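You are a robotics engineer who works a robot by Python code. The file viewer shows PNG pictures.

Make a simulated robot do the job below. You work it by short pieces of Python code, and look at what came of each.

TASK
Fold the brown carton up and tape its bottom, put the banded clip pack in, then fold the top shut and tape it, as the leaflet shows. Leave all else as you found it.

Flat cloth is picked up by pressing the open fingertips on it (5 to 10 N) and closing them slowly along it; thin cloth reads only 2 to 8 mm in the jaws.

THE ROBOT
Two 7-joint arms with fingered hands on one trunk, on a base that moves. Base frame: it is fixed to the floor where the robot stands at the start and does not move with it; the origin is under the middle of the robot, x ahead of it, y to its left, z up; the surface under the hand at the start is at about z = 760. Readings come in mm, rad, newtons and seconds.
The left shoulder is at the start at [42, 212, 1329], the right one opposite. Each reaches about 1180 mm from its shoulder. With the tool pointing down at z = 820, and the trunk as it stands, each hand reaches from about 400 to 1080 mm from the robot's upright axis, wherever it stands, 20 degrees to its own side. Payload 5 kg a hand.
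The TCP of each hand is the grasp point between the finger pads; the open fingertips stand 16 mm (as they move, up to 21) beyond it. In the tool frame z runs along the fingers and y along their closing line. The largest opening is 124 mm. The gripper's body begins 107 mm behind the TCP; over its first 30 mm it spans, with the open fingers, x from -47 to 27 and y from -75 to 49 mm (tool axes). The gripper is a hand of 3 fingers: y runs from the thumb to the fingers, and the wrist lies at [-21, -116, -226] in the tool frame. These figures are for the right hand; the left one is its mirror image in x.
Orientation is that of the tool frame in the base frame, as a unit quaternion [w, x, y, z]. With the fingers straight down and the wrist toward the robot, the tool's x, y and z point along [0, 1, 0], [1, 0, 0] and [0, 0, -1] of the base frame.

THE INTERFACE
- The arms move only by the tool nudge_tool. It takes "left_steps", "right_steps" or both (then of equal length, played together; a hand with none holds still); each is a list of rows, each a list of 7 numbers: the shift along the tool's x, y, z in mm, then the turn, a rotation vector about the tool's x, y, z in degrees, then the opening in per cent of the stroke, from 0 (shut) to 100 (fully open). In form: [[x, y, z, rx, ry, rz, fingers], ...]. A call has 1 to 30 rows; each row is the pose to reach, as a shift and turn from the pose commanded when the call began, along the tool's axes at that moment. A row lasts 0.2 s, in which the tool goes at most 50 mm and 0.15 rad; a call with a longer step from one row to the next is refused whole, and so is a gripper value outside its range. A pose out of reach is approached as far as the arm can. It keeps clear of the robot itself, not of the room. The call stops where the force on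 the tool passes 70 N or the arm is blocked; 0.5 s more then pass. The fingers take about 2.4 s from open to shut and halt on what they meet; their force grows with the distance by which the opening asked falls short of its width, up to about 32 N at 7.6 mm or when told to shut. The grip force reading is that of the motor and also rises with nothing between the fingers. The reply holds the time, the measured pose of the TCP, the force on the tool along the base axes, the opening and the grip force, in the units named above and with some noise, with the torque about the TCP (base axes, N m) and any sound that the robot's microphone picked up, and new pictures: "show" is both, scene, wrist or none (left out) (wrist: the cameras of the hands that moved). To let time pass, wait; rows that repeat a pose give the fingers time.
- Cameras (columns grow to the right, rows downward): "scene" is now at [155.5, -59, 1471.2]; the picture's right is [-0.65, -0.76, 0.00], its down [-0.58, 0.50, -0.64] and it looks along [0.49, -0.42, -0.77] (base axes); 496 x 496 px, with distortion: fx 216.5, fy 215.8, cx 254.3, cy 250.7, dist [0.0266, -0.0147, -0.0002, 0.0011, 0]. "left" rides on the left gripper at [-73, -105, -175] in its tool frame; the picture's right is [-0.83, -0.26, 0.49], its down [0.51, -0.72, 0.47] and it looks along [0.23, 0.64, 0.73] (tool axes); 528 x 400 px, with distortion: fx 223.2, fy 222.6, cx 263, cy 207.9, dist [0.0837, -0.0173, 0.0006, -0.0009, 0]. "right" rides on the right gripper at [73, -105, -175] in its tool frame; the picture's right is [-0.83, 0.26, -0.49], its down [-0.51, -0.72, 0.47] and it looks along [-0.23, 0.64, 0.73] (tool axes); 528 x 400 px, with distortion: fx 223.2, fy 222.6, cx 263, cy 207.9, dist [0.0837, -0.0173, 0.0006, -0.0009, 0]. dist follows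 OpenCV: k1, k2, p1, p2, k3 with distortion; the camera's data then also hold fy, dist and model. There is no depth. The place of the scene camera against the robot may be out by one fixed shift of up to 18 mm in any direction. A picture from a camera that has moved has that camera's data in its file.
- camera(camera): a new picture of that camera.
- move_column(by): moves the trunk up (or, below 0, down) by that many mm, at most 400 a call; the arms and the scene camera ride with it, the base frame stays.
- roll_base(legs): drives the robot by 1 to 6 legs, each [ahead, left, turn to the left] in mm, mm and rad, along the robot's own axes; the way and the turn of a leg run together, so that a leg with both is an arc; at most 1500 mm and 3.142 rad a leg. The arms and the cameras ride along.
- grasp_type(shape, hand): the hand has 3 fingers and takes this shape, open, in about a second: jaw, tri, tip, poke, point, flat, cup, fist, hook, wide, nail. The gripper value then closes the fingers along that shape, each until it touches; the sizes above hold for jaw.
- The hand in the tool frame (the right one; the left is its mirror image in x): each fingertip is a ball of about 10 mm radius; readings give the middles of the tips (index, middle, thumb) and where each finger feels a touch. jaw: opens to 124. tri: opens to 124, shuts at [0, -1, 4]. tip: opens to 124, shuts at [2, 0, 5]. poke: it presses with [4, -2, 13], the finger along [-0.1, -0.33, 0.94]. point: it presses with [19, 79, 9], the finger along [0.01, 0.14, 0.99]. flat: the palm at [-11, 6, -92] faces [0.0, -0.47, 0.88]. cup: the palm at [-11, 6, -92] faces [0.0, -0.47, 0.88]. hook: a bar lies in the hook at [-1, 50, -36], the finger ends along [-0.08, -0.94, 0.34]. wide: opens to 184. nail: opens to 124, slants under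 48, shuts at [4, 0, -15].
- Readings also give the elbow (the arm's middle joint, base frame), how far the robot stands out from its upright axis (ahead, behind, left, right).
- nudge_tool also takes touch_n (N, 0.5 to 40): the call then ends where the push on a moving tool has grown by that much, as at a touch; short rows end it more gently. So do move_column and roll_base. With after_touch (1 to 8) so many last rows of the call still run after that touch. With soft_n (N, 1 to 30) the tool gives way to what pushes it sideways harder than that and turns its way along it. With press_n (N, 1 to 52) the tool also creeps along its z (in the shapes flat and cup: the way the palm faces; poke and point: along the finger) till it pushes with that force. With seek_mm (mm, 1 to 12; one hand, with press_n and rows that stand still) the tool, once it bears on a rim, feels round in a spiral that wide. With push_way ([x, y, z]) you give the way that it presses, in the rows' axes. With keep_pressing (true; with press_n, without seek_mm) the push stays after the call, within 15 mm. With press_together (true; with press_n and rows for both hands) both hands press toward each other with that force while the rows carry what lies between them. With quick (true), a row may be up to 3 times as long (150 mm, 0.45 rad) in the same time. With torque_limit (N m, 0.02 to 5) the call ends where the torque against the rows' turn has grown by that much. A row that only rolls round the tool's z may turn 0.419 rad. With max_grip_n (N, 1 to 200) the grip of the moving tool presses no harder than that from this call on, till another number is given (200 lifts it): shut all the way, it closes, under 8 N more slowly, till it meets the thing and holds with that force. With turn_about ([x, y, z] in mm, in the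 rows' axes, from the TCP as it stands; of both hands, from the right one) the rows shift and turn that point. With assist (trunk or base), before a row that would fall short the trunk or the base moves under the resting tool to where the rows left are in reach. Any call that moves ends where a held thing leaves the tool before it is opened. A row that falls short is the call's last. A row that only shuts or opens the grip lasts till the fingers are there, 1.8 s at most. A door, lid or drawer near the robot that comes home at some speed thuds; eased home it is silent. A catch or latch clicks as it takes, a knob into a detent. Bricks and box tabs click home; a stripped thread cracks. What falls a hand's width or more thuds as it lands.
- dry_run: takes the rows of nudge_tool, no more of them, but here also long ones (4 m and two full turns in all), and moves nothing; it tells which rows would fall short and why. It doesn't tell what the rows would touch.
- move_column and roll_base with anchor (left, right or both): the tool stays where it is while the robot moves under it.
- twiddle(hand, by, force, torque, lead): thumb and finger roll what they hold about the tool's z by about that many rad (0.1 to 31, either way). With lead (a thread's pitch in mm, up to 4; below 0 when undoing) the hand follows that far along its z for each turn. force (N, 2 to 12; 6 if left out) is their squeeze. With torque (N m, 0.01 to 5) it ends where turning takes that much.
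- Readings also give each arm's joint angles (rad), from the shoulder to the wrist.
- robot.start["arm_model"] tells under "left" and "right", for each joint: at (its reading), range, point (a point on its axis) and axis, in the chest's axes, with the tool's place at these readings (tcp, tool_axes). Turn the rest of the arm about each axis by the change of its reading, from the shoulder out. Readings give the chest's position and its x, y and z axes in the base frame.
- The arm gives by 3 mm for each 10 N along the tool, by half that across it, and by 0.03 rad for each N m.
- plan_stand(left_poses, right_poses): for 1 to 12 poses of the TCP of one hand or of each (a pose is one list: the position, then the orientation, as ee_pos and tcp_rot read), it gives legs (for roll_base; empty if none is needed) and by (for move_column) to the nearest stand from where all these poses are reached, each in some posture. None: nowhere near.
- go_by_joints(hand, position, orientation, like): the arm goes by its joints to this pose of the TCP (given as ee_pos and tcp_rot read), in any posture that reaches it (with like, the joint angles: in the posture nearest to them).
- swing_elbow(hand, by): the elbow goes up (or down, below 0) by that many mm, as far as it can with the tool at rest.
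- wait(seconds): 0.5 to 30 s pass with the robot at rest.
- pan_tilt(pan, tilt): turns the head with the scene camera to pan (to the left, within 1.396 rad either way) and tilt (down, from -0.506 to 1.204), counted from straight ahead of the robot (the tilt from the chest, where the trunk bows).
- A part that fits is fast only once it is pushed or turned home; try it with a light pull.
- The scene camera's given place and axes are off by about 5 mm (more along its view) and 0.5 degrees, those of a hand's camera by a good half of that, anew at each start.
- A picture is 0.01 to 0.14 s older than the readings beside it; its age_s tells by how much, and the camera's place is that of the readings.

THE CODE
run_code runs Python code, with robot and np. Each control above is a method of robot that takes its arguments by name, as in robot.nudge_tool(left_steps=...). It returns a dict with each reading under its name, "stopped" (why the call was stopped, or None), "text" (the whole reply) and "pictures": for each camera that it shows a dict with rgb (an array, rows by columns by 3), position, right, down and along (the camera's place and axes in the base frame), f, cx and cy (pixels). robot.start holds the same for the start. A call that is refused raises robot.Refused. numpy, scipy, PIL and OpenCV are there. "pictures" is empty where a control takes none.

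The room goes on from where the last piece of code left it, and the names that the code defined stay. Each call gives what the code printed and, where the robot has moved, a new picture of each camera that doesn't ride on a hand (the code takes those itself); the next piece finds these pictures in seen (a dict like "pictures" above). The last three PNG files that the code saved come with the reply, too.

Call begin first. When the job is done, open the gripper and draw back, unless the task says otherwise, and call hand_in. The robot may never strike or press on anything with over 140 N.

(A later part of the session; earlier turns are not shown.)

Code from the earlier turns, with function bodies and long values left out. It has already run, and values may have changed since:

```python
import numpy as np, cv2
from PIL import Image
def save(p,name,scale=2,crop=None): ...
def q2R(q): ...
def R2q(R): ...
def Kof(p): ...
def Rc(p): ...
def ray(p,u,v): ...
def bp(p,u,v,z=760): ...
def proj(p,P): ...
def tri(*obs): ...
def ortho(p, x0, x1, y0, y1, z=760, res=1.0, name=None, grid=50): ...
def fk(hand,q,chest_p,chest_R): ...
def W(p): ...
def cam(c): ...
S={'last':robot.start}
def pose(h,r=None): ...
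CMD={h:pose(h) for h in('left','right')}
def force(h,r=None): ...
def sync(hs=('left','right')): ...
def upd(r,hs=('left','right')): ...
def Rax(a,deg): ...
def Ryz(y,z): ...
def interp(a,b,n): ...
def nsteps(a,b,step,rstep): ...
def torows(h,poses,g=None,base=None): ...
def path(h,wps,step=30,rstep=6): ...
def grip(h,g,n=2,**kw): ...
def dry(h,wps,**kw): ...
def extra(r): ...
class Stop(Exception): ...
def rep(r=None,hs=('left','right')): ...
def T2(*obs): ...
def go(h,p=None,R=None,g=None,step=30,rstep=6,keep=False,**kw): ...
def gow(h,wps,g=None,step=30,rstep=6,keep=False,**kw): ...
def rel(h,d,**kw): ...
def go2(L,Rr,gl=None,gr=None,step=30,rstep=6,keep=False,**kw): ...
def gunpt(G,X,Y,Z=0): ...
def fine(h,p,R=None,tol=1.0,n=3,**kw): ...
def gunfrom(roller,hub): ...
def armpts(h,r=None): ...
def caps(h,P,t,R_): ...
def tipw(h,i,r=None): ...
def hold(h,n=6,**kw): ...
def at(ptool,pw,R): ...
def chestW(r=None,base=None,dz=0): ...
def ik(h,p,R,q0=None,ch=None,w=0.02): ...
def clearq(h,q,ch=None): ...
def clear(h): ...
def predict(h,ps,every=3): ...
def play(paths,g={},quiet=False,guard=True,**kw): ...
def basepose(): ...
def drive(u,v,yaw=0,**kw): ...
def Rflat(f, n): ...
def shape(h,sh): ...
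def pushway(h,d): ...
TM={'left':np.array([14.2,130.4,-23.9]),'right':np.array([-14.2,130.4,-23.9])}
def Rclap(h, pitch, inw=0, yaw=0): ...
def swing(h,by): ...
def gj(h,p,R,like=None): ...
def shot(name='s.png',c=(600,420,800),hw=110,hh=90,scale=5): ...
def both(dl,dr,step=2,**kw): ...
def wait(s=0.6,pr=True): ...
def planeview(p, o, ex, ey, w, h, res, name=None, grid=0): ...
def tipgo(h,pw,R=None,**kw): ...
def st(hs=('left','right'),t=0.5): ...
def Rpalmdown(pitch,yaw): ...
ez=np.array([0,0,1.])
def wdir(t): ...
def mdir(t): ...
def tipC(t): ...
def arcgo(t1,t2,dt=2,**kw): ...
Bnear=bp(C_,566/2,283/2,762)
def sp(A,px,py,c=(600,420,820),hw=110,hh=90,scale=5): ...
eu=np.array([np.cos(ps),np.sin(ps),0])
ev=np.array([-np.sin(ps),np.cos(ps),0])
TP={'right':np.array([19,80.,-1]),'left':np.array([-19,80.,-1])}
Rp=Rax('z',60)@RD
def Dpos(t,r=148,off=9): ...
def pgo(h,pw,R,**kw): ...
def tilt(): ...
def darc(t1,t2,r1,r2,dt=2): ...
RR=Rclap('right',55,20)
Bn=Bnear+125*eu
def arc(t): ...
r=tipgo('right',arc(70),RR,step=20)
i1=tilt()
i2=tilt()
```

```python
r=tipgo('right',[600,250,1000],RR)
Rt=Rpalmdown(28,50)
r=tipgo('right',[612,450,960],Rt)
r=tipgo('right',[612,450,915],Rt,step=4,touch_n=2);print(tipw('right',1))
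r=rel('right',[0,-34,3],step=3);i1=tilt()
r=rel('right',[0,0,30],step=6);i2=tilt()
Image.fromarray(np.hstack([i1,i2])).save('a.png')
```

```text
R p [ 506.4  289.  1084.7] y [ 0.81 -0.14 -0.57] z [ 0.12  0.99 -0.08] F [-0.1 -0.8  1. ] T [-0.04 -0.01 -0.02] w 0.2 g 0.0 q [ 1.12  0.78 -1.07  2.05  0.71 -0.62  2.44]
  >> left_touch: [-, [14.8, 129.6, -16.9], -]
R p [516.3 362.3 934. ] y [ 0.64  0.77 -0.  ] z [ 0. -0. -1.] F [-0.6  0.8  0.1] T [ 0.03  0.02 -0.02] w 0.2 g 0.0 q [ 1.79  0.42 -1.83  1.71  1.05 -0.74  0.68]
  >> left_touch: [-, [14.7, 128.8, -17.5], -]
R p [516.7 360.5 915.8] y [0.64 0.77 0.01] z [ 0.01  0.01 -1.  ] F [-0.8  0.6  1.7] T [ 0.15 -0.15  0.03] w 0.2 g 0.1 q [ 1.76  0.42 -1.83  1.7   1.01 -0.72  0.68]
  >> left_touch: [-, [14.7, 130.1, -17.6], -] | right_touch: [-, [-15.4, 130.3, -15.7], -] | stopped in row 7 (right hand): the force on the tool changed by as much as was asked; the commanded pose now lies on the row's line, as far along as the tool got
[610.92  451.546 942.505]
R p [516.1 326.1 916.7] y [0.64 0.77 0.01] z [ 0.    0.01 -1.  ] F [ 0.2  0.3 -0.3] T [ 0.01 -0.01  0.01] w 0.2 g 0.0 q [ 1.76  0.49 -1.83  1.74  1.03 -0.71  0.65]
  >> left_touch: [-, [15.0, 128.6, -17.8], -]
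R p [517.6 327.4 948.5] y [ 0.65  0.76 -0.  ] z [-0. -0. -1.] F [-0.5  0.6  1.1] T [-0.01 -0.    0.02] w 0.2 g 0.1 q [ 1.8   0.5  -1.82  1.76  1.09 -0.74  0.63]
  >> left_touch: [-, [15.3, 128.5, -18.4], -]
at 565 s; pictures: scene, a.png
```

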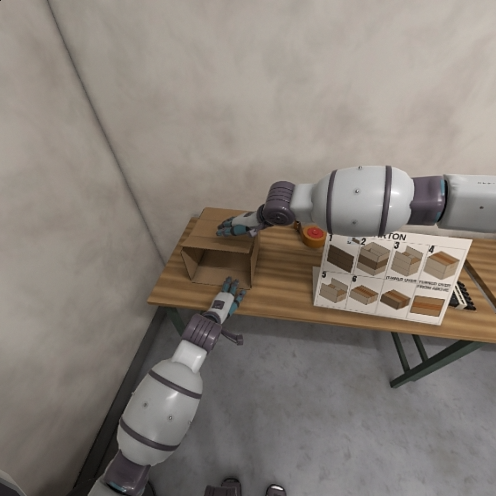

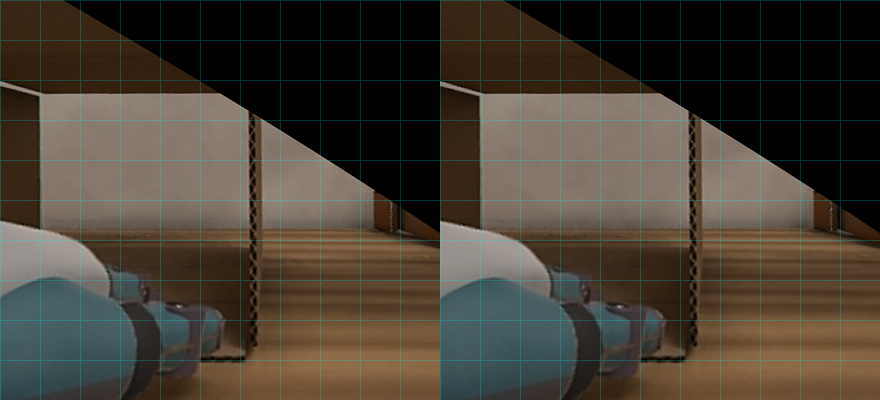

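```python
r=rel('left',[0,0,25],step=5,quiet=True);sync(['left'])
r=tipgo('left',[500,410,810],None,step=10)
r=tipgo('left',[420,430,830],None,step=20)
def Rcl(h,pitch,inw=12,roll=5,yaw=0):
    R=Rclap(h,pitch,inw);f=R@np.array([0,0.882,0.471]);s=1 if h=='left' else -1
    R=Rax(f,s*roll)@R
    return Rax('z',yaw)@R
for h in('left','right'):
    R_=Rcl(h,95);t=np.array([[-15.9,118.6,-30.3],[14.2,130.4,-23.9],[-52.2,68.5,-57.2]])*[1 if h=='left' else -1,1,1]
    print(h,((t-t[1])@R_.T).round(1))
r=tipgo('right',[560,230,1000],Rcl('right',70))
r=tipgo('left',[420,600,900],Rcl('left',80));print(clear('left'))
r=tipgo('left',[560,620,1000],Rcl('left',70));print(clear('left'),clear('right'))
A=cam('left');B=cam('right');save(A,'a.png');save(B,'b.png')
```

```text
L p [377.1 397.3 760.2] y [ 0.98 -0.    0.17] z [ 0.17 -0.   -0.98] F [-0.3  0.7  0.3] T [-0.01 -0.01 -0.02] w 119.0 g 0.0 q [ 0.1   0.24 -0.22  2.12 -0.06 -1.09  0.33]
L p [295.4 413.3 782.3] y [0.98 0.01 0.19] z [ 0.19 -0.   -0.98] F [-0.1 -0.3 -0.2] T [0.04 0.01 0.03] w 119.0 g 0.0 q [-0.08  0.28 -0.18  2.3  -0.07 -1.07  0.35]
left [[-16.2   0.3  28.7]
 [  0.    0.    0. ]
 [-75.4   9.2  59.8]]
right [[-16.2  -0.3  28.7]
 [  0.    0.    0. ]
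 [-75.4  -9.2  59.8]]
R p [ 450.   290.5 1047.3] y [ 0.92 -0.27 -0.29] z [ 0.23  0.96 -0.16] F [-0.8 -0.   1.2] T [-0.01  0.02  0.03] w 0.2 g 0.2 q [ 0.78  0.71 -0.89  2.2   0.2  -0.72  2.37]
L p [303.9 538.3 930. ] y [ 0.95  0.28 -0.12] z [ 0.26 -0.96 -0.12] F [-1.   0.2  0.2] T [0.04 0.01 0.  ] w 119.0 g 0.0 q [-0.18  0.44  0.38  2.04  1.78 -0.83  0.34]
{'leaf': 588, 'wall': 627, 'lwall': 183, 'table': 999, 'elbow': array([-304.,  651.,  936.])}
L p [ 449.6  561.7 1043.9] y [ 0.92  0.27 -0.29] z [ 0.23 -0.96 -0.16] F [-0.5 -0.4 -0.4] T [-0.03  0.02 -0.01] w 119.0 g 0.0 q [ 0.18  0.76  0.21  1.96  1.58 -0.84  0.94]
{'leaf': 592, 'wall': 479, 'lwall': 128, 'table': 255, 'elbow': array([-143.,  772.,  985.])} {'leaf': 177, 'wall': 478, 'lwall': 741, 'table': 258, 'elbow': array([  72., -274., 1003.])}
at 579 s; pictures: scene, a.png, b.png
```

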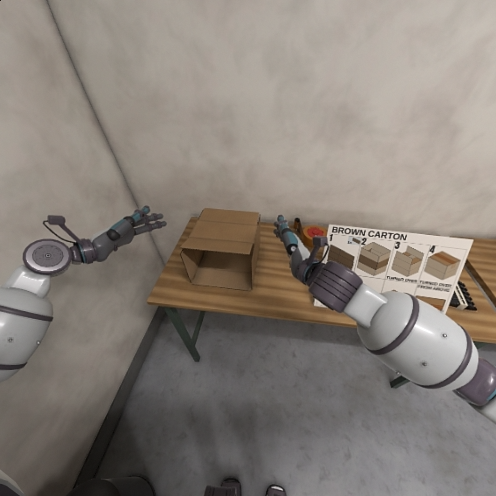

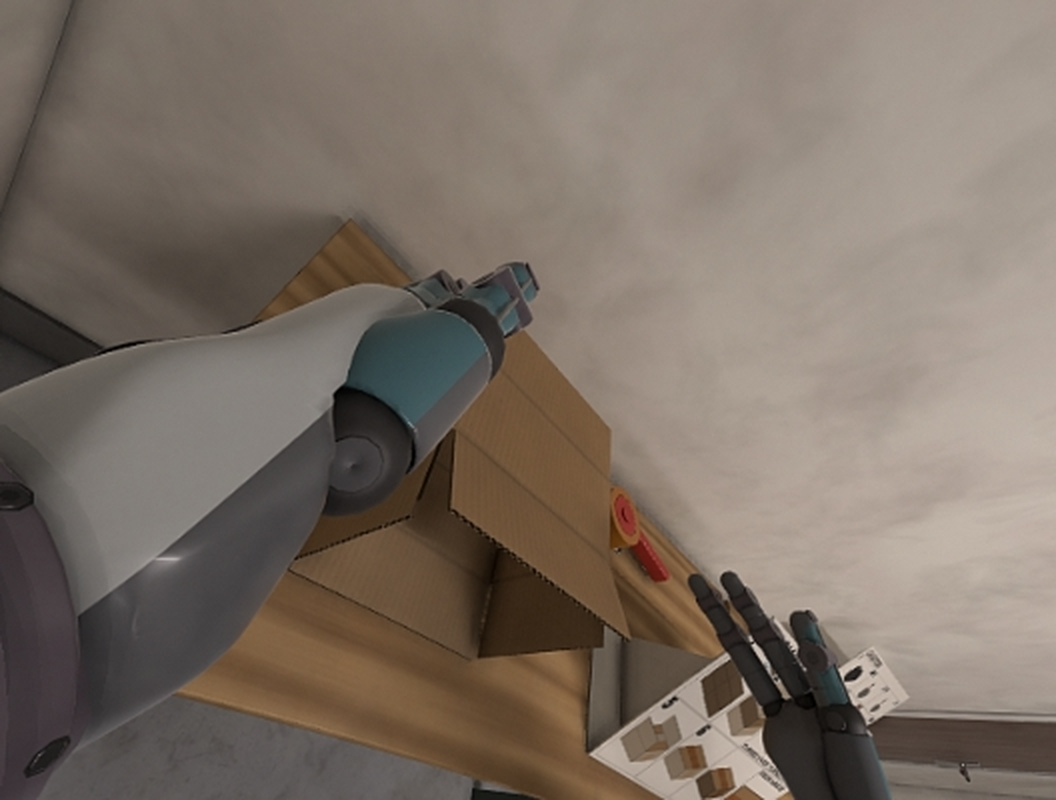

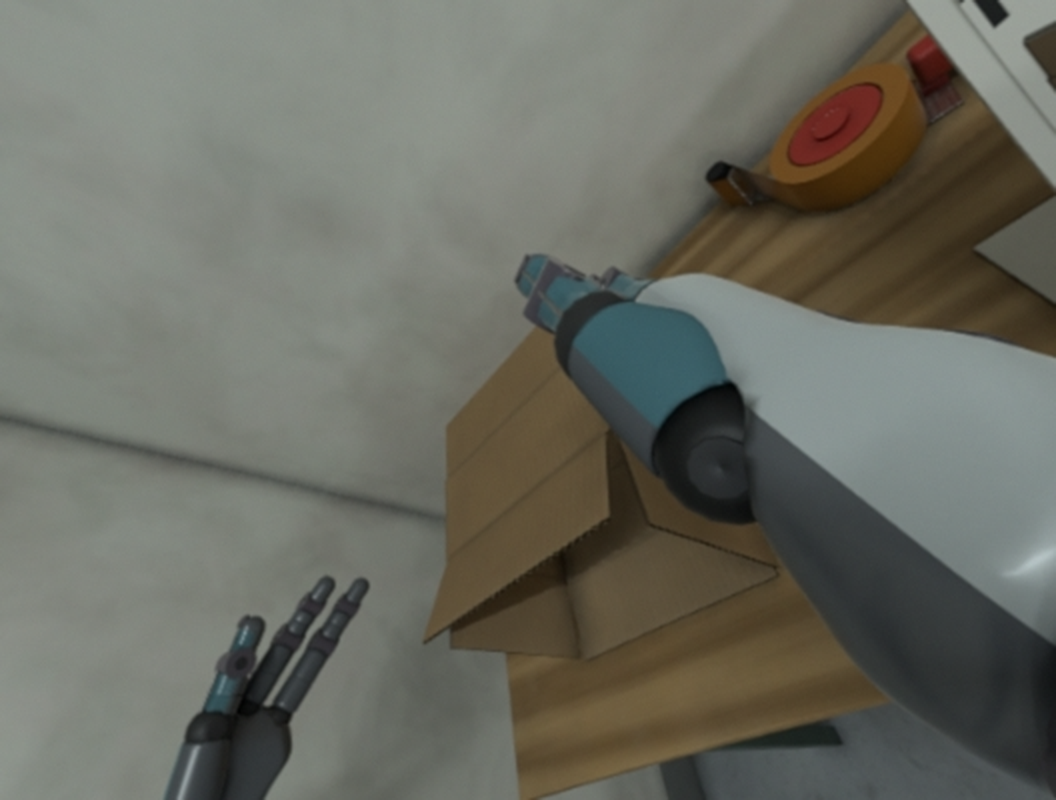

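```python
def t2(a,b): 
    X,e=tri((A,(a[0]-.5)/2,(a[1]-.5)/2),(B,(b[0]-.5)/2,(b[1]-.5)/2));print(X.round(1),e);return X
t2((290,569),(585,659));t2((473,659),(778,574))   # bottom flap near corners L,R
t2((411,516),(450,647));t2((602,645),(648,522))   # short flap top corners L,R
t2((451,509),(424,642));t2((630,639),(609,516))   # top flap corners
t2((455,428),(447,557));t2((610,560),(609,432))   # hinge ends
print(bp(A,610/2,430/2,934),bp(B,447/2,426/2,934))
for pit in (100,70,40,10):
  for h,v in(('left',556),('right',302)):
    R_=Rcl(h,pit);q0=S['last'][h+'_joint angles'];q,e,ea=ik(h,at(TM[h],[605,v,850 if pit==100 else 930],R_),R_);print(pit,h,q.round(2),round(e,1),clearq(h,q))
```

```text
[481.  537.3 761.2] [0.3, 0.3]
[478.  302.6 760.1] [1.7, 1.7]
[483.1 546.2 929.3] [0.2, 0.2]
[481.4 301.6 927.7] [1.0, 1.0]
[483.3 539.3 960.6] [0.8, 0.8]
[481.5 307.9 959.9] [1.9, 1.9]
[566.7 539.6 935.4] [0.6, 0.6]
[561.8 302.7 934.9] [2.9, 2.9]
[751.834 300.785 934.   ] [753.524 536.398 934.   ]
100 left [ 0.31  0.16  0.32  1.44  1.88 -1.01 -0.32] 0.0 {'leaf': 492, 'wall': 445, 'lwall': 235, 'table': 1, 'elbow': array([-93., 527., 860.])}
100 right [ 0.39  0.2  -0.59  1.54 -0.16  0.18  1.76] 0.0 {'leaf': 118, 'wall': 445, 'lwall': 668, 'table': 1, 'elbow': array([-53., -58., 862.])}
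70 left [ 0.29  0.63  0.03  1.88  1.42 -0.77  0.93] 0.0 {'leaf': 509, 'wall': 434, 'lwall': 176, 'table': 189, 'elbow': array([-103.,  724.,  945.])}
70 right [ 0.78  0.52 -0.94  1.97  0.09 -0.65  2.34] 0.0 {'leaf': 175, 'wall': 434, 'lwall': 668, 'table': 189, 'elbow': array([  94., -192.,  958.])}
40 left [ 0.62  0.76 -0.13  1.81  1.34 -1.23  1.52] 0.0 {'leaf': 510, 'wall': 381, 'lwall': 134, 'table': 260, 'elbow': array([   6.,  766., 1007.])}
40 right [ 1.04  0.49 -0.92  1.91  0.76 -1.05  2.32] 0.0 {'leaf': 172, 'wall': 381, 'lwall': 668, 'table': 260, 'elbow': array([ 187., -181., 1024.])}
10 left [ 1.01  0.66 -0.31  1.45  1.4  -1.71  1.77] 0.0 {'leaf': 506, 'wall': 259, 'lwall': 172, 'table': 295, 'elbow': array([ 141.,  728., 1061.])}
10 right [ 1.18  0.31 -0.75  1.56  1.18 -1.45  2.28] 0.0 {'leaf': 125, 'wall': 259, 'lwall': 668, 'table': 289, 'elbow': array([ 249., -102., 1055.])}
at 579 s; pictures: none, as the robot has not moved
```

```python
def tip2(pl_,Rl,pr_,Rr,**kw):
    return go2((at(TM['left'],pl_,Rl),Rl),(at(TM['right'],pr_,Rr),Rr),**kw)
Cc=np.array([616,423.5,847.5])
RL=Rcl('left',94);RR=Rcl('right',94);off=np.array([8,0,-14.])
r=tip2(Cc+off+[0,165,60],RL,Cc+off+[0,-165,60],RR,step=20);print(clear('left'),clear('right'))
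r=tip2(Cc+off+[0,145,0],RL,Cc+off+[0,-145,0],RR,step=10)
fine('left',at(TM['left'],Cc+off+[0,140,0],RL),RL,tol=1.5);fine('right',at(TM['right'],Cc+off+[0,-140,0],RR),RR,tol=1.5)
r=both([0,-12,0],[0,12,0],step=2);st()
A=shot()
```

```text
L p [507. 529. 894.] y [0.96 0.28 0.11] z [ 0.28 -0.96 -0.06] F [ 0.2 -0.2  0. ] T [ 0.01  0.03 -0.03] w 119.0 g 0.1 q [ 0.31  0.33  0.22  1.54  1.88 -0.87 -0.07]
R p [507.1 317.3 894. ] y [ 0.96 -0.28  0.11] z [ 0.28  0.96 -0.06] F [-0.3  0.6 -0.4] T [0.01 0.01 0.04] w 0.2 g 0.0 q [ 0.46  0.36 -0.65  1.71 -0.38 -0.04  2.21]
{'leaf': 529, 'wall': 425, 'lwall': 200, 'table': 69, 'elbow': array([-94., 603., 881.])} {'leaf': 99, 'wall': 425, 'lwall': 713, 'table': 70, 'elbow': array([ -22., -131.,  886.])}
L p [505.5 508.2 832.2] y [0.96 0.27 0.11] z [ 0.28 -0.96 -0.05] F [ 0.   0.  -0.8] T [-0.05 -0.02  0.01] w 119.0 g 0.0 q [ 0.32  0.26  0.22  1.43  1.9  -0.91 -0.21]
R p [503.9 337.6 833. ] y [ 0.95 -0.28  0.11] z [ 0.29  0.96 -0.06] F [ 0.  -0.8 -0.1] T [-0.    0.01  0.04] w 0.2 g 0.1 q [ 0.41  0.25 -0.59  1.56 -0.4   0.09  2.13]
   clearance left {'leaf': 504, 'wall': 426, 'lwall': 223, 'table': 8, 'elbow': array([-88., 572., 871.])}
   clearance right {'leaf': 95, 'wall': 429, 'lwall': 693, 'table': 8, 'elbow': array([-41., -82., 868.])}
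   clearance left {'leaf': 499, 'wall': 429, 'lwall': 228, 'table': 9, 'elbow': array([-93., 570., 870.])}
   clearance left {'leaf': 501, 'wall': 426, 'lwall': 227, 'table': 9, 'elbow': array([-89., 571., 871.])}
L p [505.3 504.  832.3] y [0.95 0.28 0.11] z [ 0.28 -0.96 -0.06] F [ 0.1 -0.2  0.5] T [0.02 0.03 0.01] w 119.0 g 0.0 q [ 0.32  0.26  0.21  1.43  1.89 -0.9  -0.21]
   clearance right {'leaf': 98, 'wall': 426, 'lwall': 686, 'table': 6, 'elbow': array([-40., -73., 867.])}
   clearance right {'leaf': 98, 'wall': 427, 'lwall': 688, 'table': 9, 'elbow': array([-37., -81., 869.])}
R p [504.1 342.6 832.7] y [ 0.96 -0.27  0.11] z [ 0.28  0.96 -0.06] F [-0.5 -0.1 -0.4] T [ 0.01 -0.03  0.  ] w 0.2 g 0.1 q [ 0.42  0.25 -0.6   1.55 -0.4   0.09  2.13]
L p [504.3 492.5 832.4] y [0.95 0.29 0.11] z [ 0.3  -0.95 -0.05] F [-0.1  3.7 -0.1] T [-0.07 -0.03  0.41] w 0.1 g 0.0 q [ 0.31  0.24  0.21  1.46  1.88 -0.87 -0.2 ]
R p [503.4 354.  832.2] y [ 0.95 -0.28  0.11] z [ 0.29  0.96 -0.06] F [ 1.3 -3.1  0.3] T [ 0.04 -0.04 -0.44] w 0.2 g 0.2 q [ 0.42  0.22 -0.59  1.55 -0.41  0.08  2.11]
  >> left_touch: [[-17.2, 116.6, -23.6], [14.8, 130.2, -17.5], -] | right_touch: [[16.2, 116.4, -24.6], [-13.8, 130.4, -17.9], -]
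   clearance left {'leaf': 487, 'wall': 429, 'lwall': 241, 'table': 8, 'elbow': array([-95., 562., 868.])}
   clearance right {'leaf': 109, 'wall': 429, 'lwall': 676, 'table': 9, 'elbow': array([-41., -67., 865.])}
  left tip [623.1 555.6 833. ] F [0.9 4.8 0.3] [[-17.3, 117.7, -23.6], [13.7, 127.4, -17.9], None]
  right tip [622.2 291.8 832.5] F [ 0.  -5.3  0.9] [[17.6, 116.5, -22.6], [-13.9, 128.7, -17.5], None]
at 587 s; pictures: scene, s.png
```

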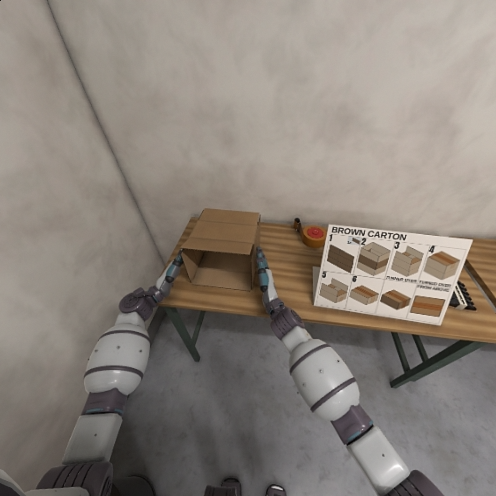

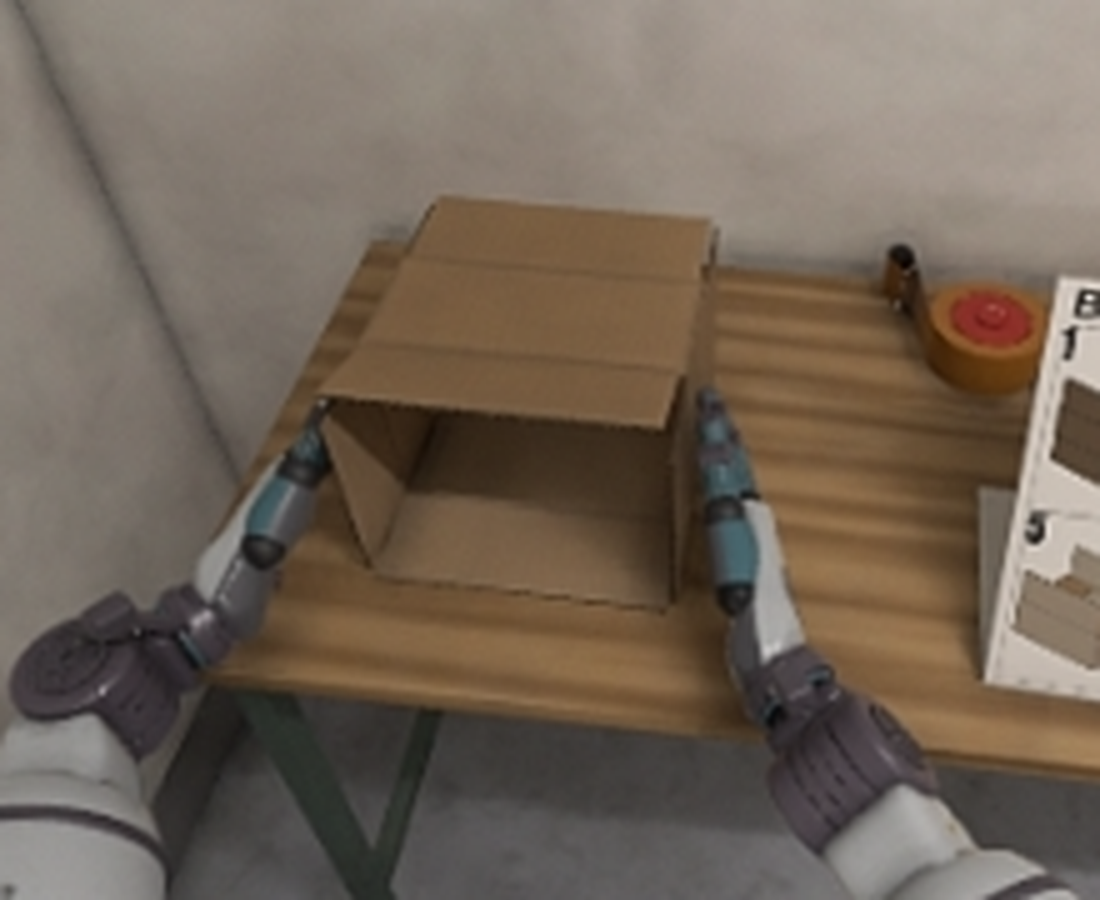

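```python
def rigid(c,d,axis=None,deg=0,n=10,quiet=True,**kw):
    c=np.array(c,float);d=np.array(d,float);paths={}
    for h in('left','right'):
        p,R=CMD[h];paths[h]=[]
        for t in np.arange(1,n+1)/n:
            Q=Rax(axis,deg*t) if deg else np.eye(3)
            paths[h].append((c+d*t+Q@(p-c),Q@R))
    return play(paths,quiet=quiet,**kw)
r=both([0,-2.5,0],[0,2.5,0],step=2,quiet=True);st()
rigid(Cc,[0,0,85],n=14);Cc=Cc+[0,0,85];st();A=shot('a.png')
rigid(Cc,[0,0,0],'y',30,n=12);st()
rigid(Cc,[0,0,0],'y',30,n=12);st();A=shot()
```

```text
clearance left {'leaf': 487, 'wall': 430, 'lwall': 242, 'table': 7, 'elbow': array([-96., 560., 867.])}
   clearance right {'leaf': 112, 'wall': 429, 'lwall': 673, 'table': 9, 'elbow': array([-43., -60., 864.])}
  left tip [625.2 555.1 832.2] F [-0.5  7.   0.2] [[-16.6, 116.7, -24.2], [14.1, 129.3, -17.6], None]
  right tip [623.7 292.8 832.3] F [-0.1 -8.6 -0.2] [[17.2, 116.3, -22.7], [-14.1, 128.8, -16.4], None]
  left tip [624.2 554.  916.9] F [-0.8  7.4 -0.1] [[-16.6, 115.6, -21.9], [15.7, 127.7, -16.3], None]
  right tip [623.7 291.  917.4] F [ 0.1 -8.  -0.7] [[16.8, 118.3, -24.8], [-13.5, 129.9, -17.2], None]
  left tip [616.3 557.1 916.2] F [-0.6  8.1  0.2] [[-16.1, 115.8, -23.2], [15.0, 127.8, -16.6], None]
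  right tip [614.7 294.1 914.3] F [-0.  -7.7 -0.3] [[17.0, 114.8, -22.9], [-14.1, 128.3, -16.4], None]
  left tip [608.2 553.9 920.4] F [-0.3  7.8  0.1] [[-17.4, 116.1, -23.1], [14.1, 127.8, -16.7], None]
  right tip [608.7 291.2 917.8] F [-0.2 -7.2 -0.7] [[17.2, 115.7, -23.0], [-15.0, 128.6, -17.1], None]
at 600 s; pictures: scene, a.png, s.png
```

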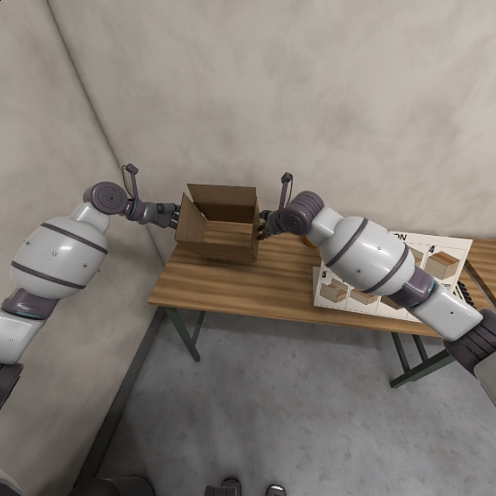

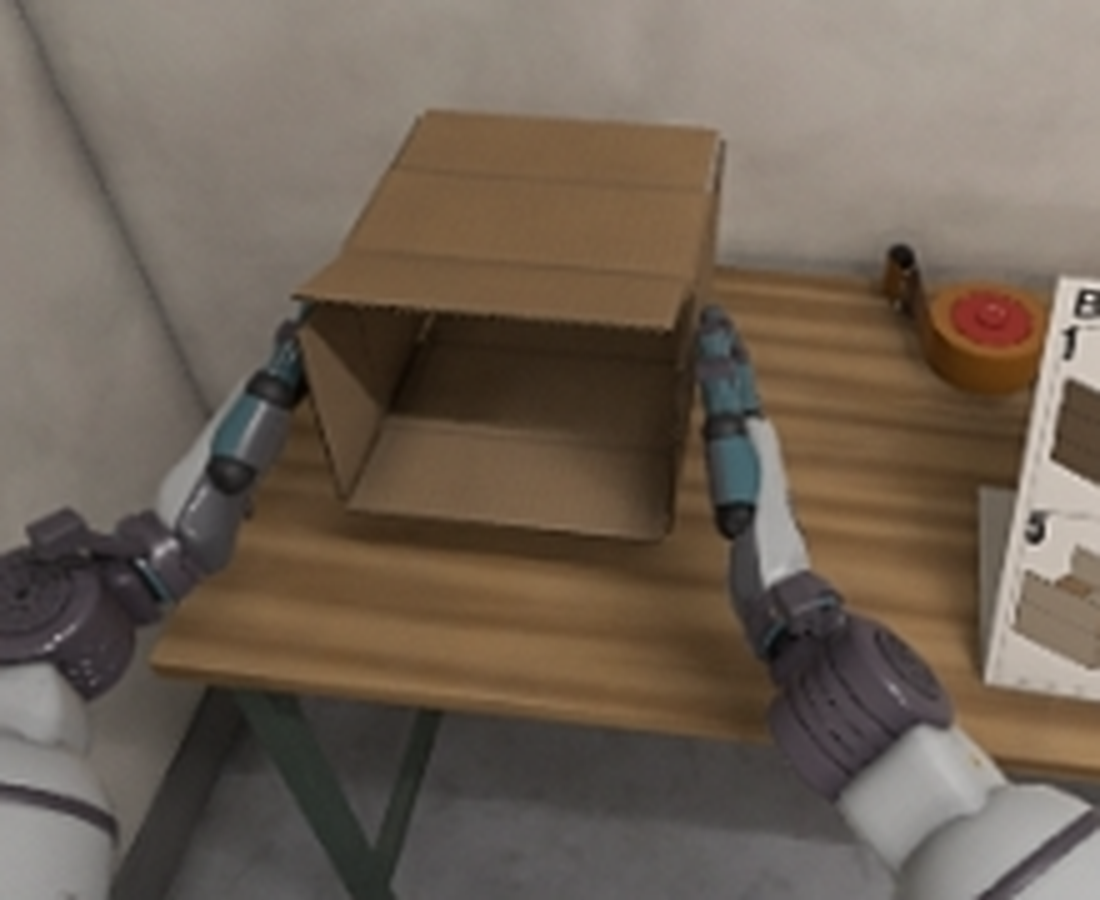

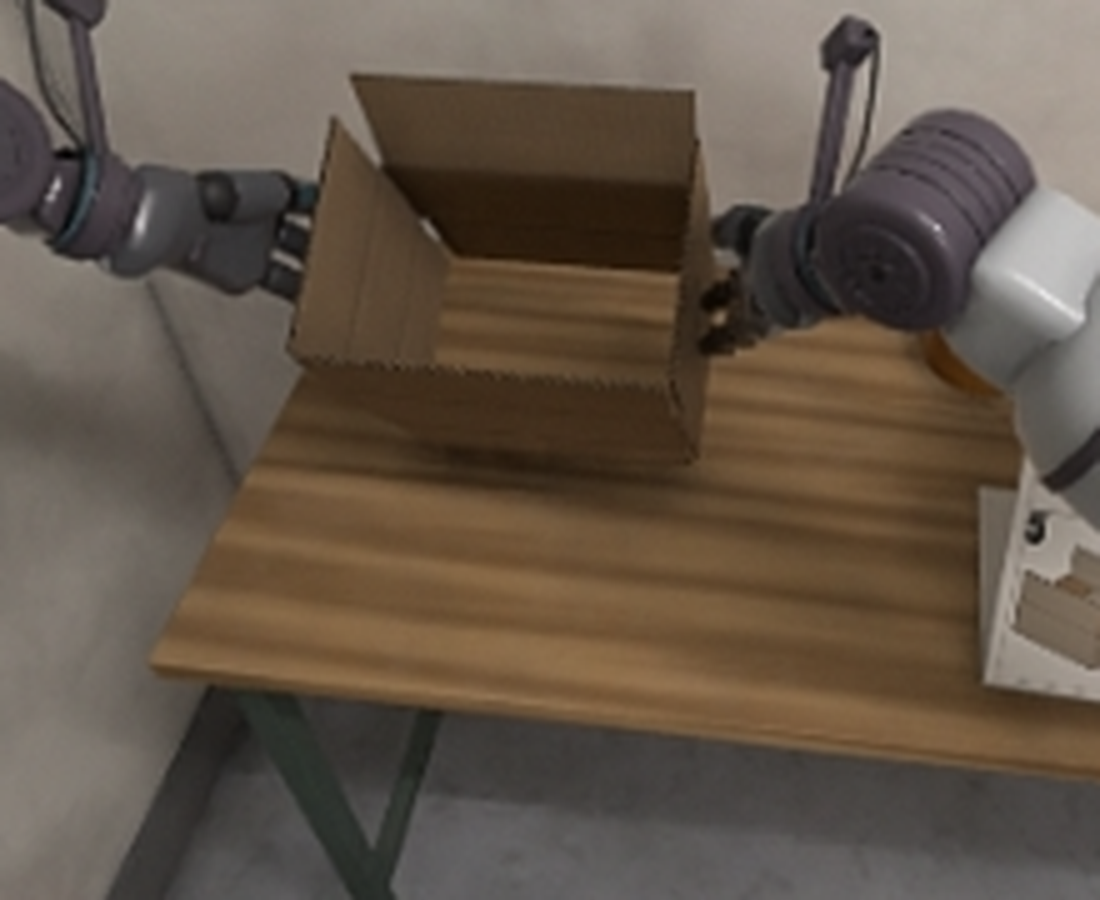

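```python
rigid(Cc,[-50,0,0],'y',30,n=14);Cc=Cc+[-50,0,0];st()
rigid(Cc,[0,0,-30],n=8);Cc=Cc+[0,0,-30];st()
for i in range(5):
    rigid(Cc,[0,0,-2.5],n=2);Cc=Cc+[0,0,-2.5];r=wait(0.5,False);fz=force('left')[2]+force('right')[2];print(Cc[2],fz)
    if fz>1.2: break
r=both([0,25,0],[0,-25,0],step=3,quiet=True)
A=shot(c=(600,420,860))
```

```text
left tip [551.3 553.7 924.8] F [0.4 7.1 0.2] [[-16.9, 117.2, -22.1], [13.7, 127.4, -15.5], None]
  right tip [551.5 292.1 924.1] F [-0.8 -8.3 -0.6] [[17.8, 116.7, -23.0], [-15.6, 128.6, -16.5], None]
  left tip [549.3 554.  896.4] F [-0.3  7.7  0. ] [[-16.7, 114.8, -22.4], [14.0, 127.3, -14.8], None]
  right tip [553.9 290.2 894.4] F [ 0.5 -7.8 -0.6] [[17.4, 115.9, -22.5], [-13.6, 128.5, -17.1], None]
900.0 -2.2
897.5 -1.3
895.0 4.1
at 614 s; pictures: scene, s.png
```

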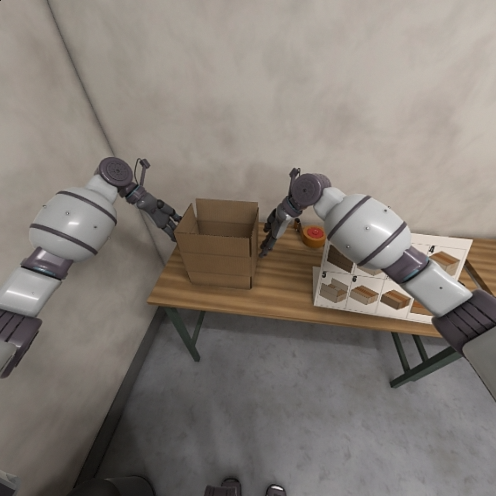

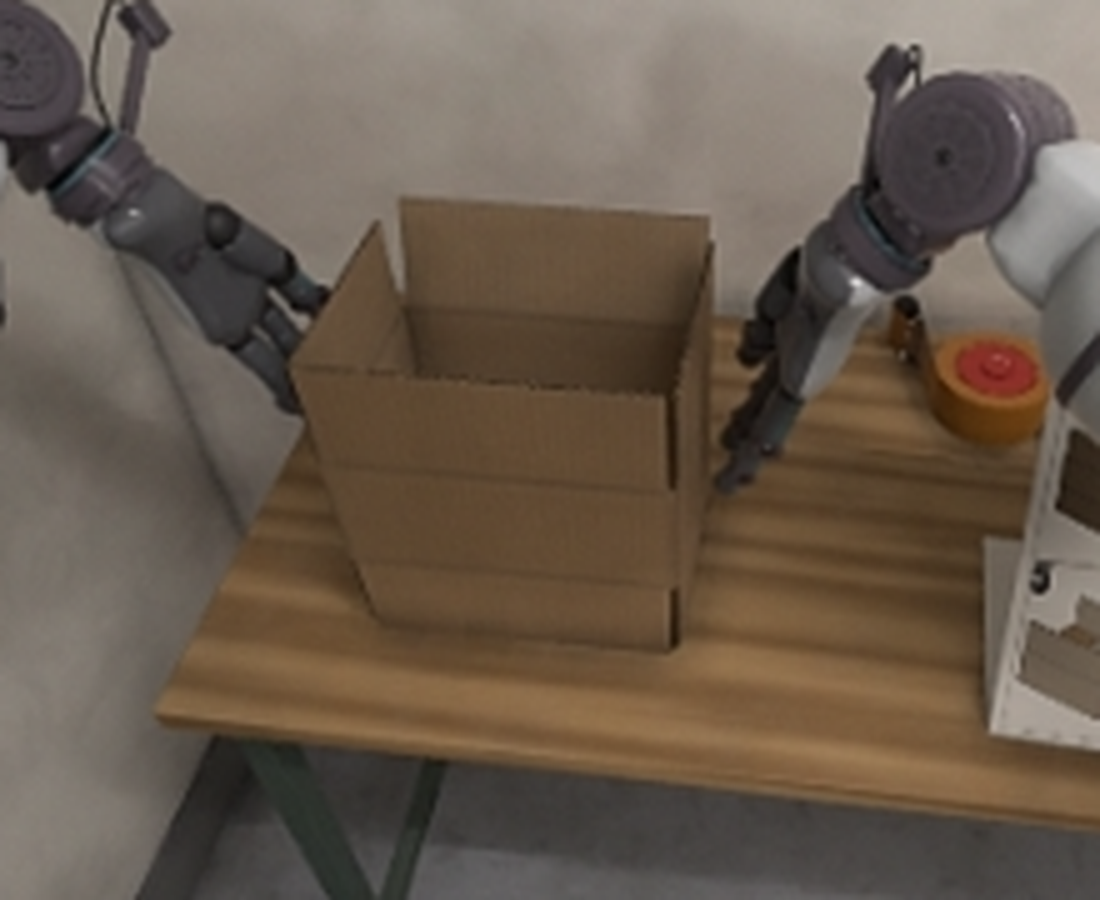

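```python
r=both([0,10,60],[0,-10,60],step=15,quiet=True)
r=tip2([580,590,1060],Rcl('left',30),[580,255,1060],Rcl('right',30),step=20)
A=cam('left');B=cam('right');save(A,'a.png');save(B,'b.png')
```

```text
L p [ 526.1  527.8 1167.8] y [ 0.52  0.27 -0.81] z [ 0.07 -0.96 -0.28] F [-0.7  0.8 -0.2] T [-0.02 -0.03  0.  ] w 0.0 g 0.1 q [ 0.86  0.83 -0.12  1.8   1.48 -1.55  1.74]
R p [ 523.8  315.2 1167.5] y [ 0.51 -0.27 -0.81] z [ 0.07  0.96 -0.28] F [-0.1  0.2 -0.1] T [ 0.   -0.02  0.  ] w 0.0 g 0.0 q [ 1.29  0.59 -0.88  1.97  1.13 -1.26  2.44]
at 618 s; pictures: scene, a.png, b.png
```

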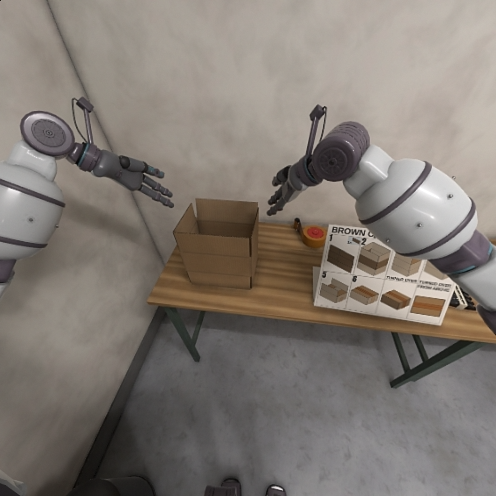

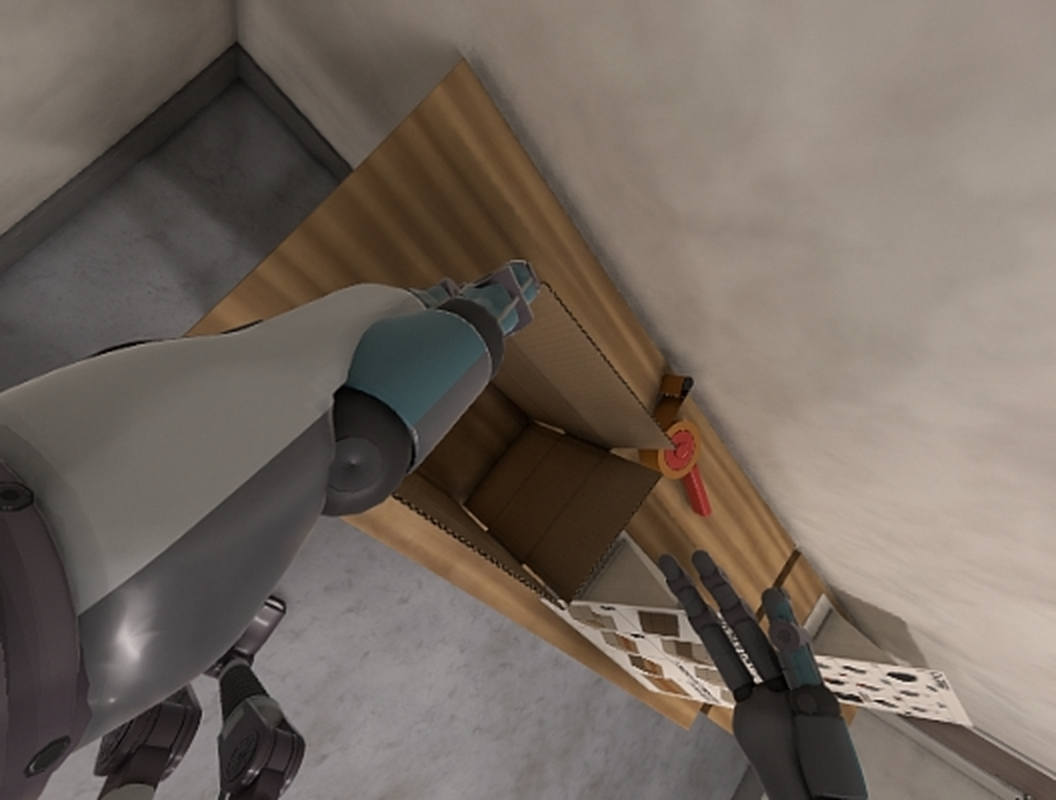

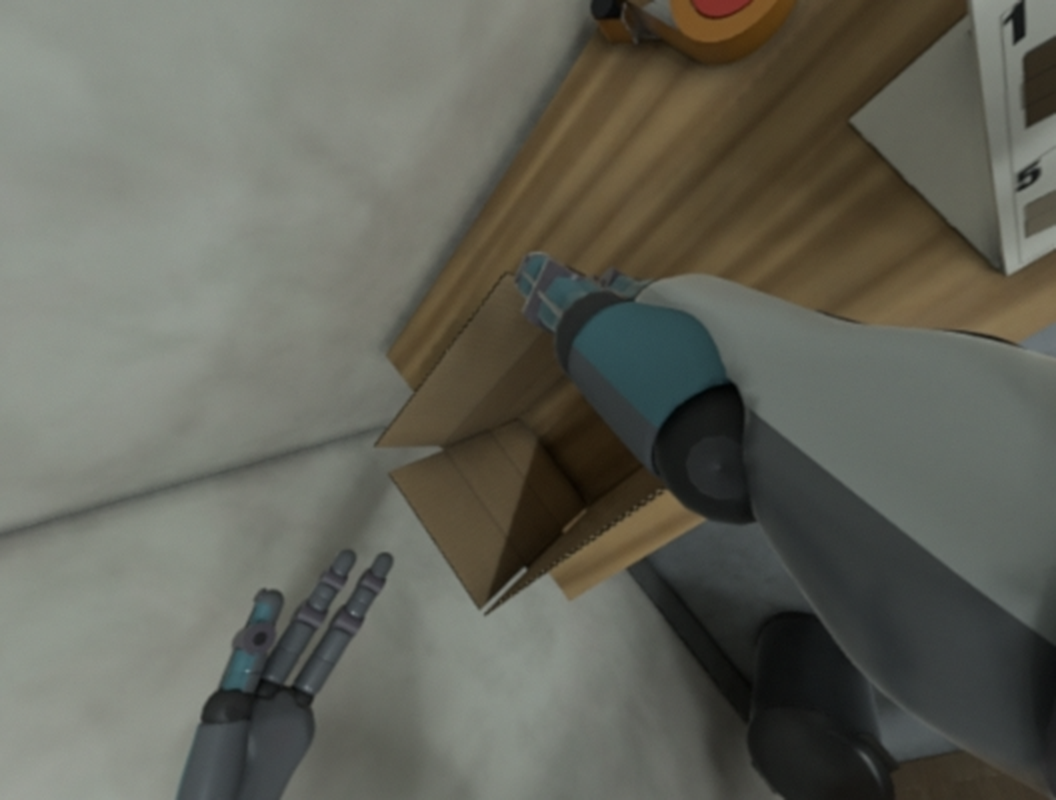

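```python
t2((543,283),(374,446));t2((678,448),(506,273))
Image.fromarray(np.hstack([ortho(p,440,720,260,590,1030,0.5,None,20) for p in (A,B)])).save('a.png')
```

```text
[ 678.5  536.7 1027.1] [2.1, 2.1]
[ 681.3  302.  1026.8] [0.7, 0.7]
at 618 s; pictures: a.png
```

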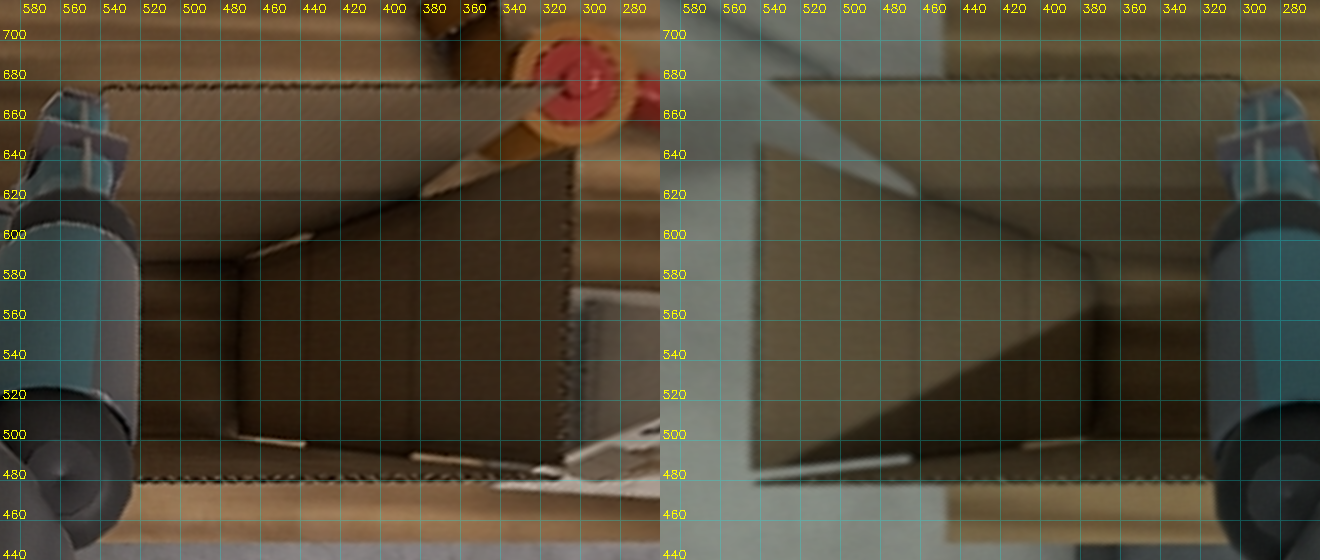

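```python
BOX=dict(c=np.array([566,423.5,0.]),yaw=0.)
def flaptip(hinge,e,beta,rho=60,rad=10):
    b=np.radians(beta);return hinge+rho*(np.sin(b)*e+np.cos(b)*ez)+rad*(-np.cos(b)*e+np.sin(b)*ez)
hl=np.array([562,544,945.]);hr=np.array([562,303,945.]);el=np.array([0,-1.,0]);er=-el
RL=Rcl('left',12,15,0);RR=Rcl('right',12,15,0)
r=tip2(flaptip(hl,el,0,rad=30),RL,flaptip(hr,er,0,rad=30),RR,step=15)
fine('left',at(TM['left'],flaptip(hl,el,0,rad=16),RL),RL,tol=1.5);fine('right',at(TM['right'],flaptip(hr,er,0,rad=16),RR),RR,tol=1.5)
def fold2(b1,b2,db=4,rho=60):
    bs=np.linspace(b1,b2,int(abs(b2-b1)/db)+1)
    rad=lambda b: np.interp(b,[0,90],[9.5,14])
    return play({'left':[(at(TM['left'],flaptip(hl,el,b,rho,rad(b)),RL),RL) for b in bs],'right':[(at(TM['right'],flaptip(hr,er,b,rho,rad(b)),RR),RR) for b in bs]},quiet=True)
fold2(0,20,2);st();fold2(20,45);st();A=shot('a.png',c=(600,420,900))
```

```text
L p [ 550.   520.7 1125.5] y [ 0.2   0.23 -0.95] z [ 0.05 -0.97 -0.22] F [ 0.2  0.8 -0.3] T [-0.01 -0.01 -0.03] w 0.0 g 0.1 q [ 0.97  0.78 -0.23  1.62  1.54 -1.7   1.93]
R p [ 557.1  326.5 1127.1] y [ 0.21 -0.23 -0.95] z [ 0.04  0.97 -0.23] F [ 0.4  0.5 -1. ] T [-0.02  0.01  0.04] w 0.0 g 0.1 q [ 1.28  0.5  -0.86  1.77  1.32 -1.33  2.5 ]
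L p [ 551.3  506.3 1125.6] y [ 0.2   0.23 -0.95] z [ 0.04 -0.97 -0.22] F [ 0.5  0.6 -0.2] T [-0.01 -0.02  0.01] w 0.0 g 0.1 q [ 0.97  0.76 -0.24  1.63  1.53 -1.69  1.94]
R p [ 550.6  340.1 1126.4] y [ 0.2  -0.22 -0.95] z [ 0.05  0.97 -0.22] F [ 0.9 -0.5 -0.4] T [ 0.01 -0.03  0.  ] w 0.0 g 0.0 q [ 1.27  0.49 -0.86  1.78  1.3  -1.32  2.53]
  left tip [ 561.8  537.4 1004.5] F [0.2 4.  0.2] [None, [15.6, 131.6, -15.9], None]
  right tip [ 561.5  307.  1004.7] F [-1.  -3.9  0. ] [None, [-14.5, 131.3, -16.6], None]
  left tip [561.8 514.7 996. ] F [0.  4.4 0.4] [None, [15.9, 134.0, -15.7], None]
  right tip [560.5 332.8 997.6] F [ 0.2 -5.   0.8] [None, [-16.4, 133.2, -16.8], None]
at 630 s; pictures: scene, a.png
```

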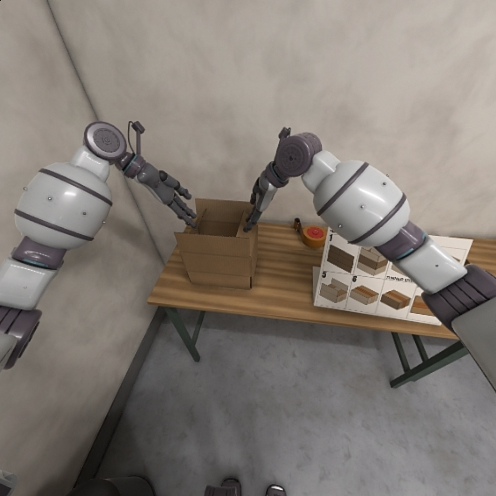

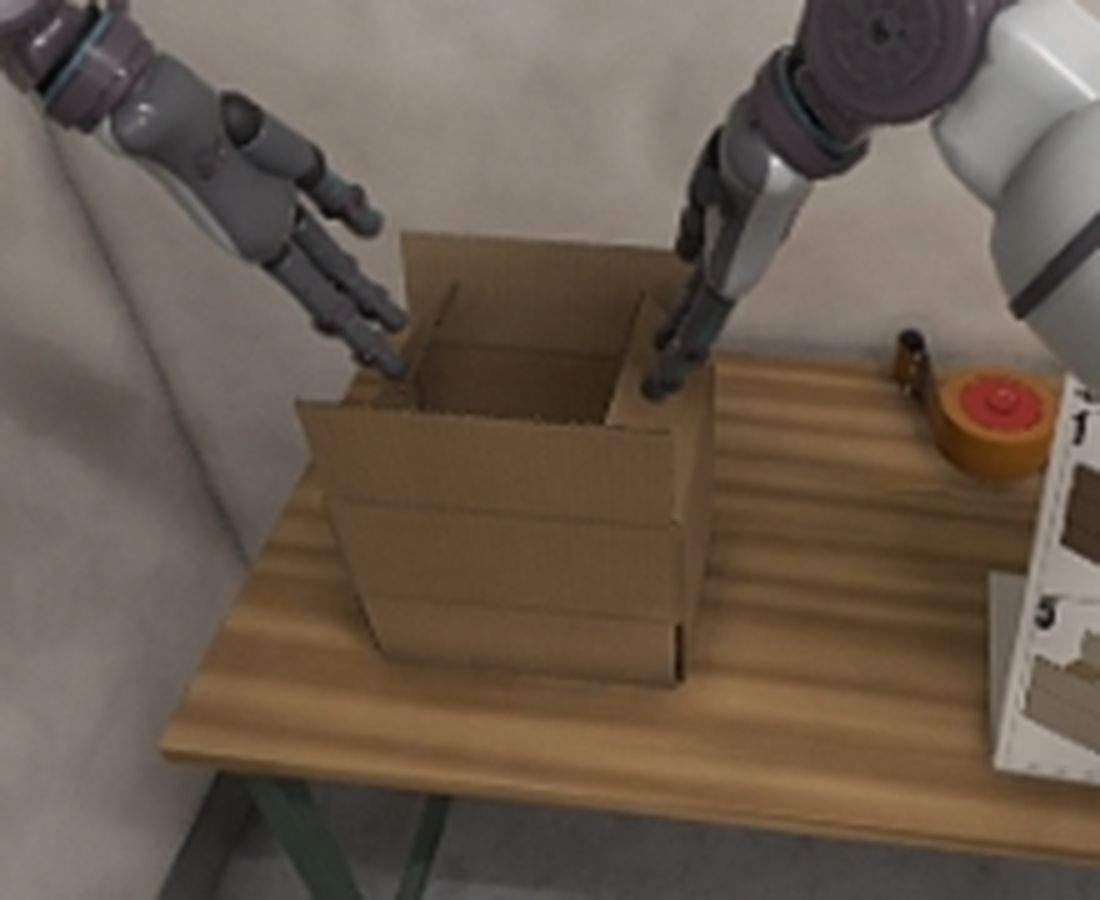

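```python
fold2(45,90);st();fold2(90,118,3);st();A=shot('a.png',c=(600,420,900))
r=both([0,0,100],[0,0,100],step=8,quiet=True)
r=both([0,70,40],[0,-70,40],step=15,quiet=True)
A=cam('left');B=cam('right');save(A,'b.png');save(B,'c.png')
```

```text
left tip [562.2 483.6 961. ] F [0.4 0.9 2.3] [None, [21.3, 140.8, -21.0], None]
  right tip [559.9 361.6 962. ] F [0.4 0.2 3.4] [None, [-21.2, 139.2, -20.7], None]
  left tip [562.3 485.1 929.5] F [-1.  -0.9  2.4] [None, [21.1, 141.9, -23.0], None]
  right tip [560.9 360.3 929.9] F [0.  0.4 3.1] [None, [-20.4, 142.0, -21.7], None]
at 642 s; pictures: scene, a.png, b.png, c.png
```

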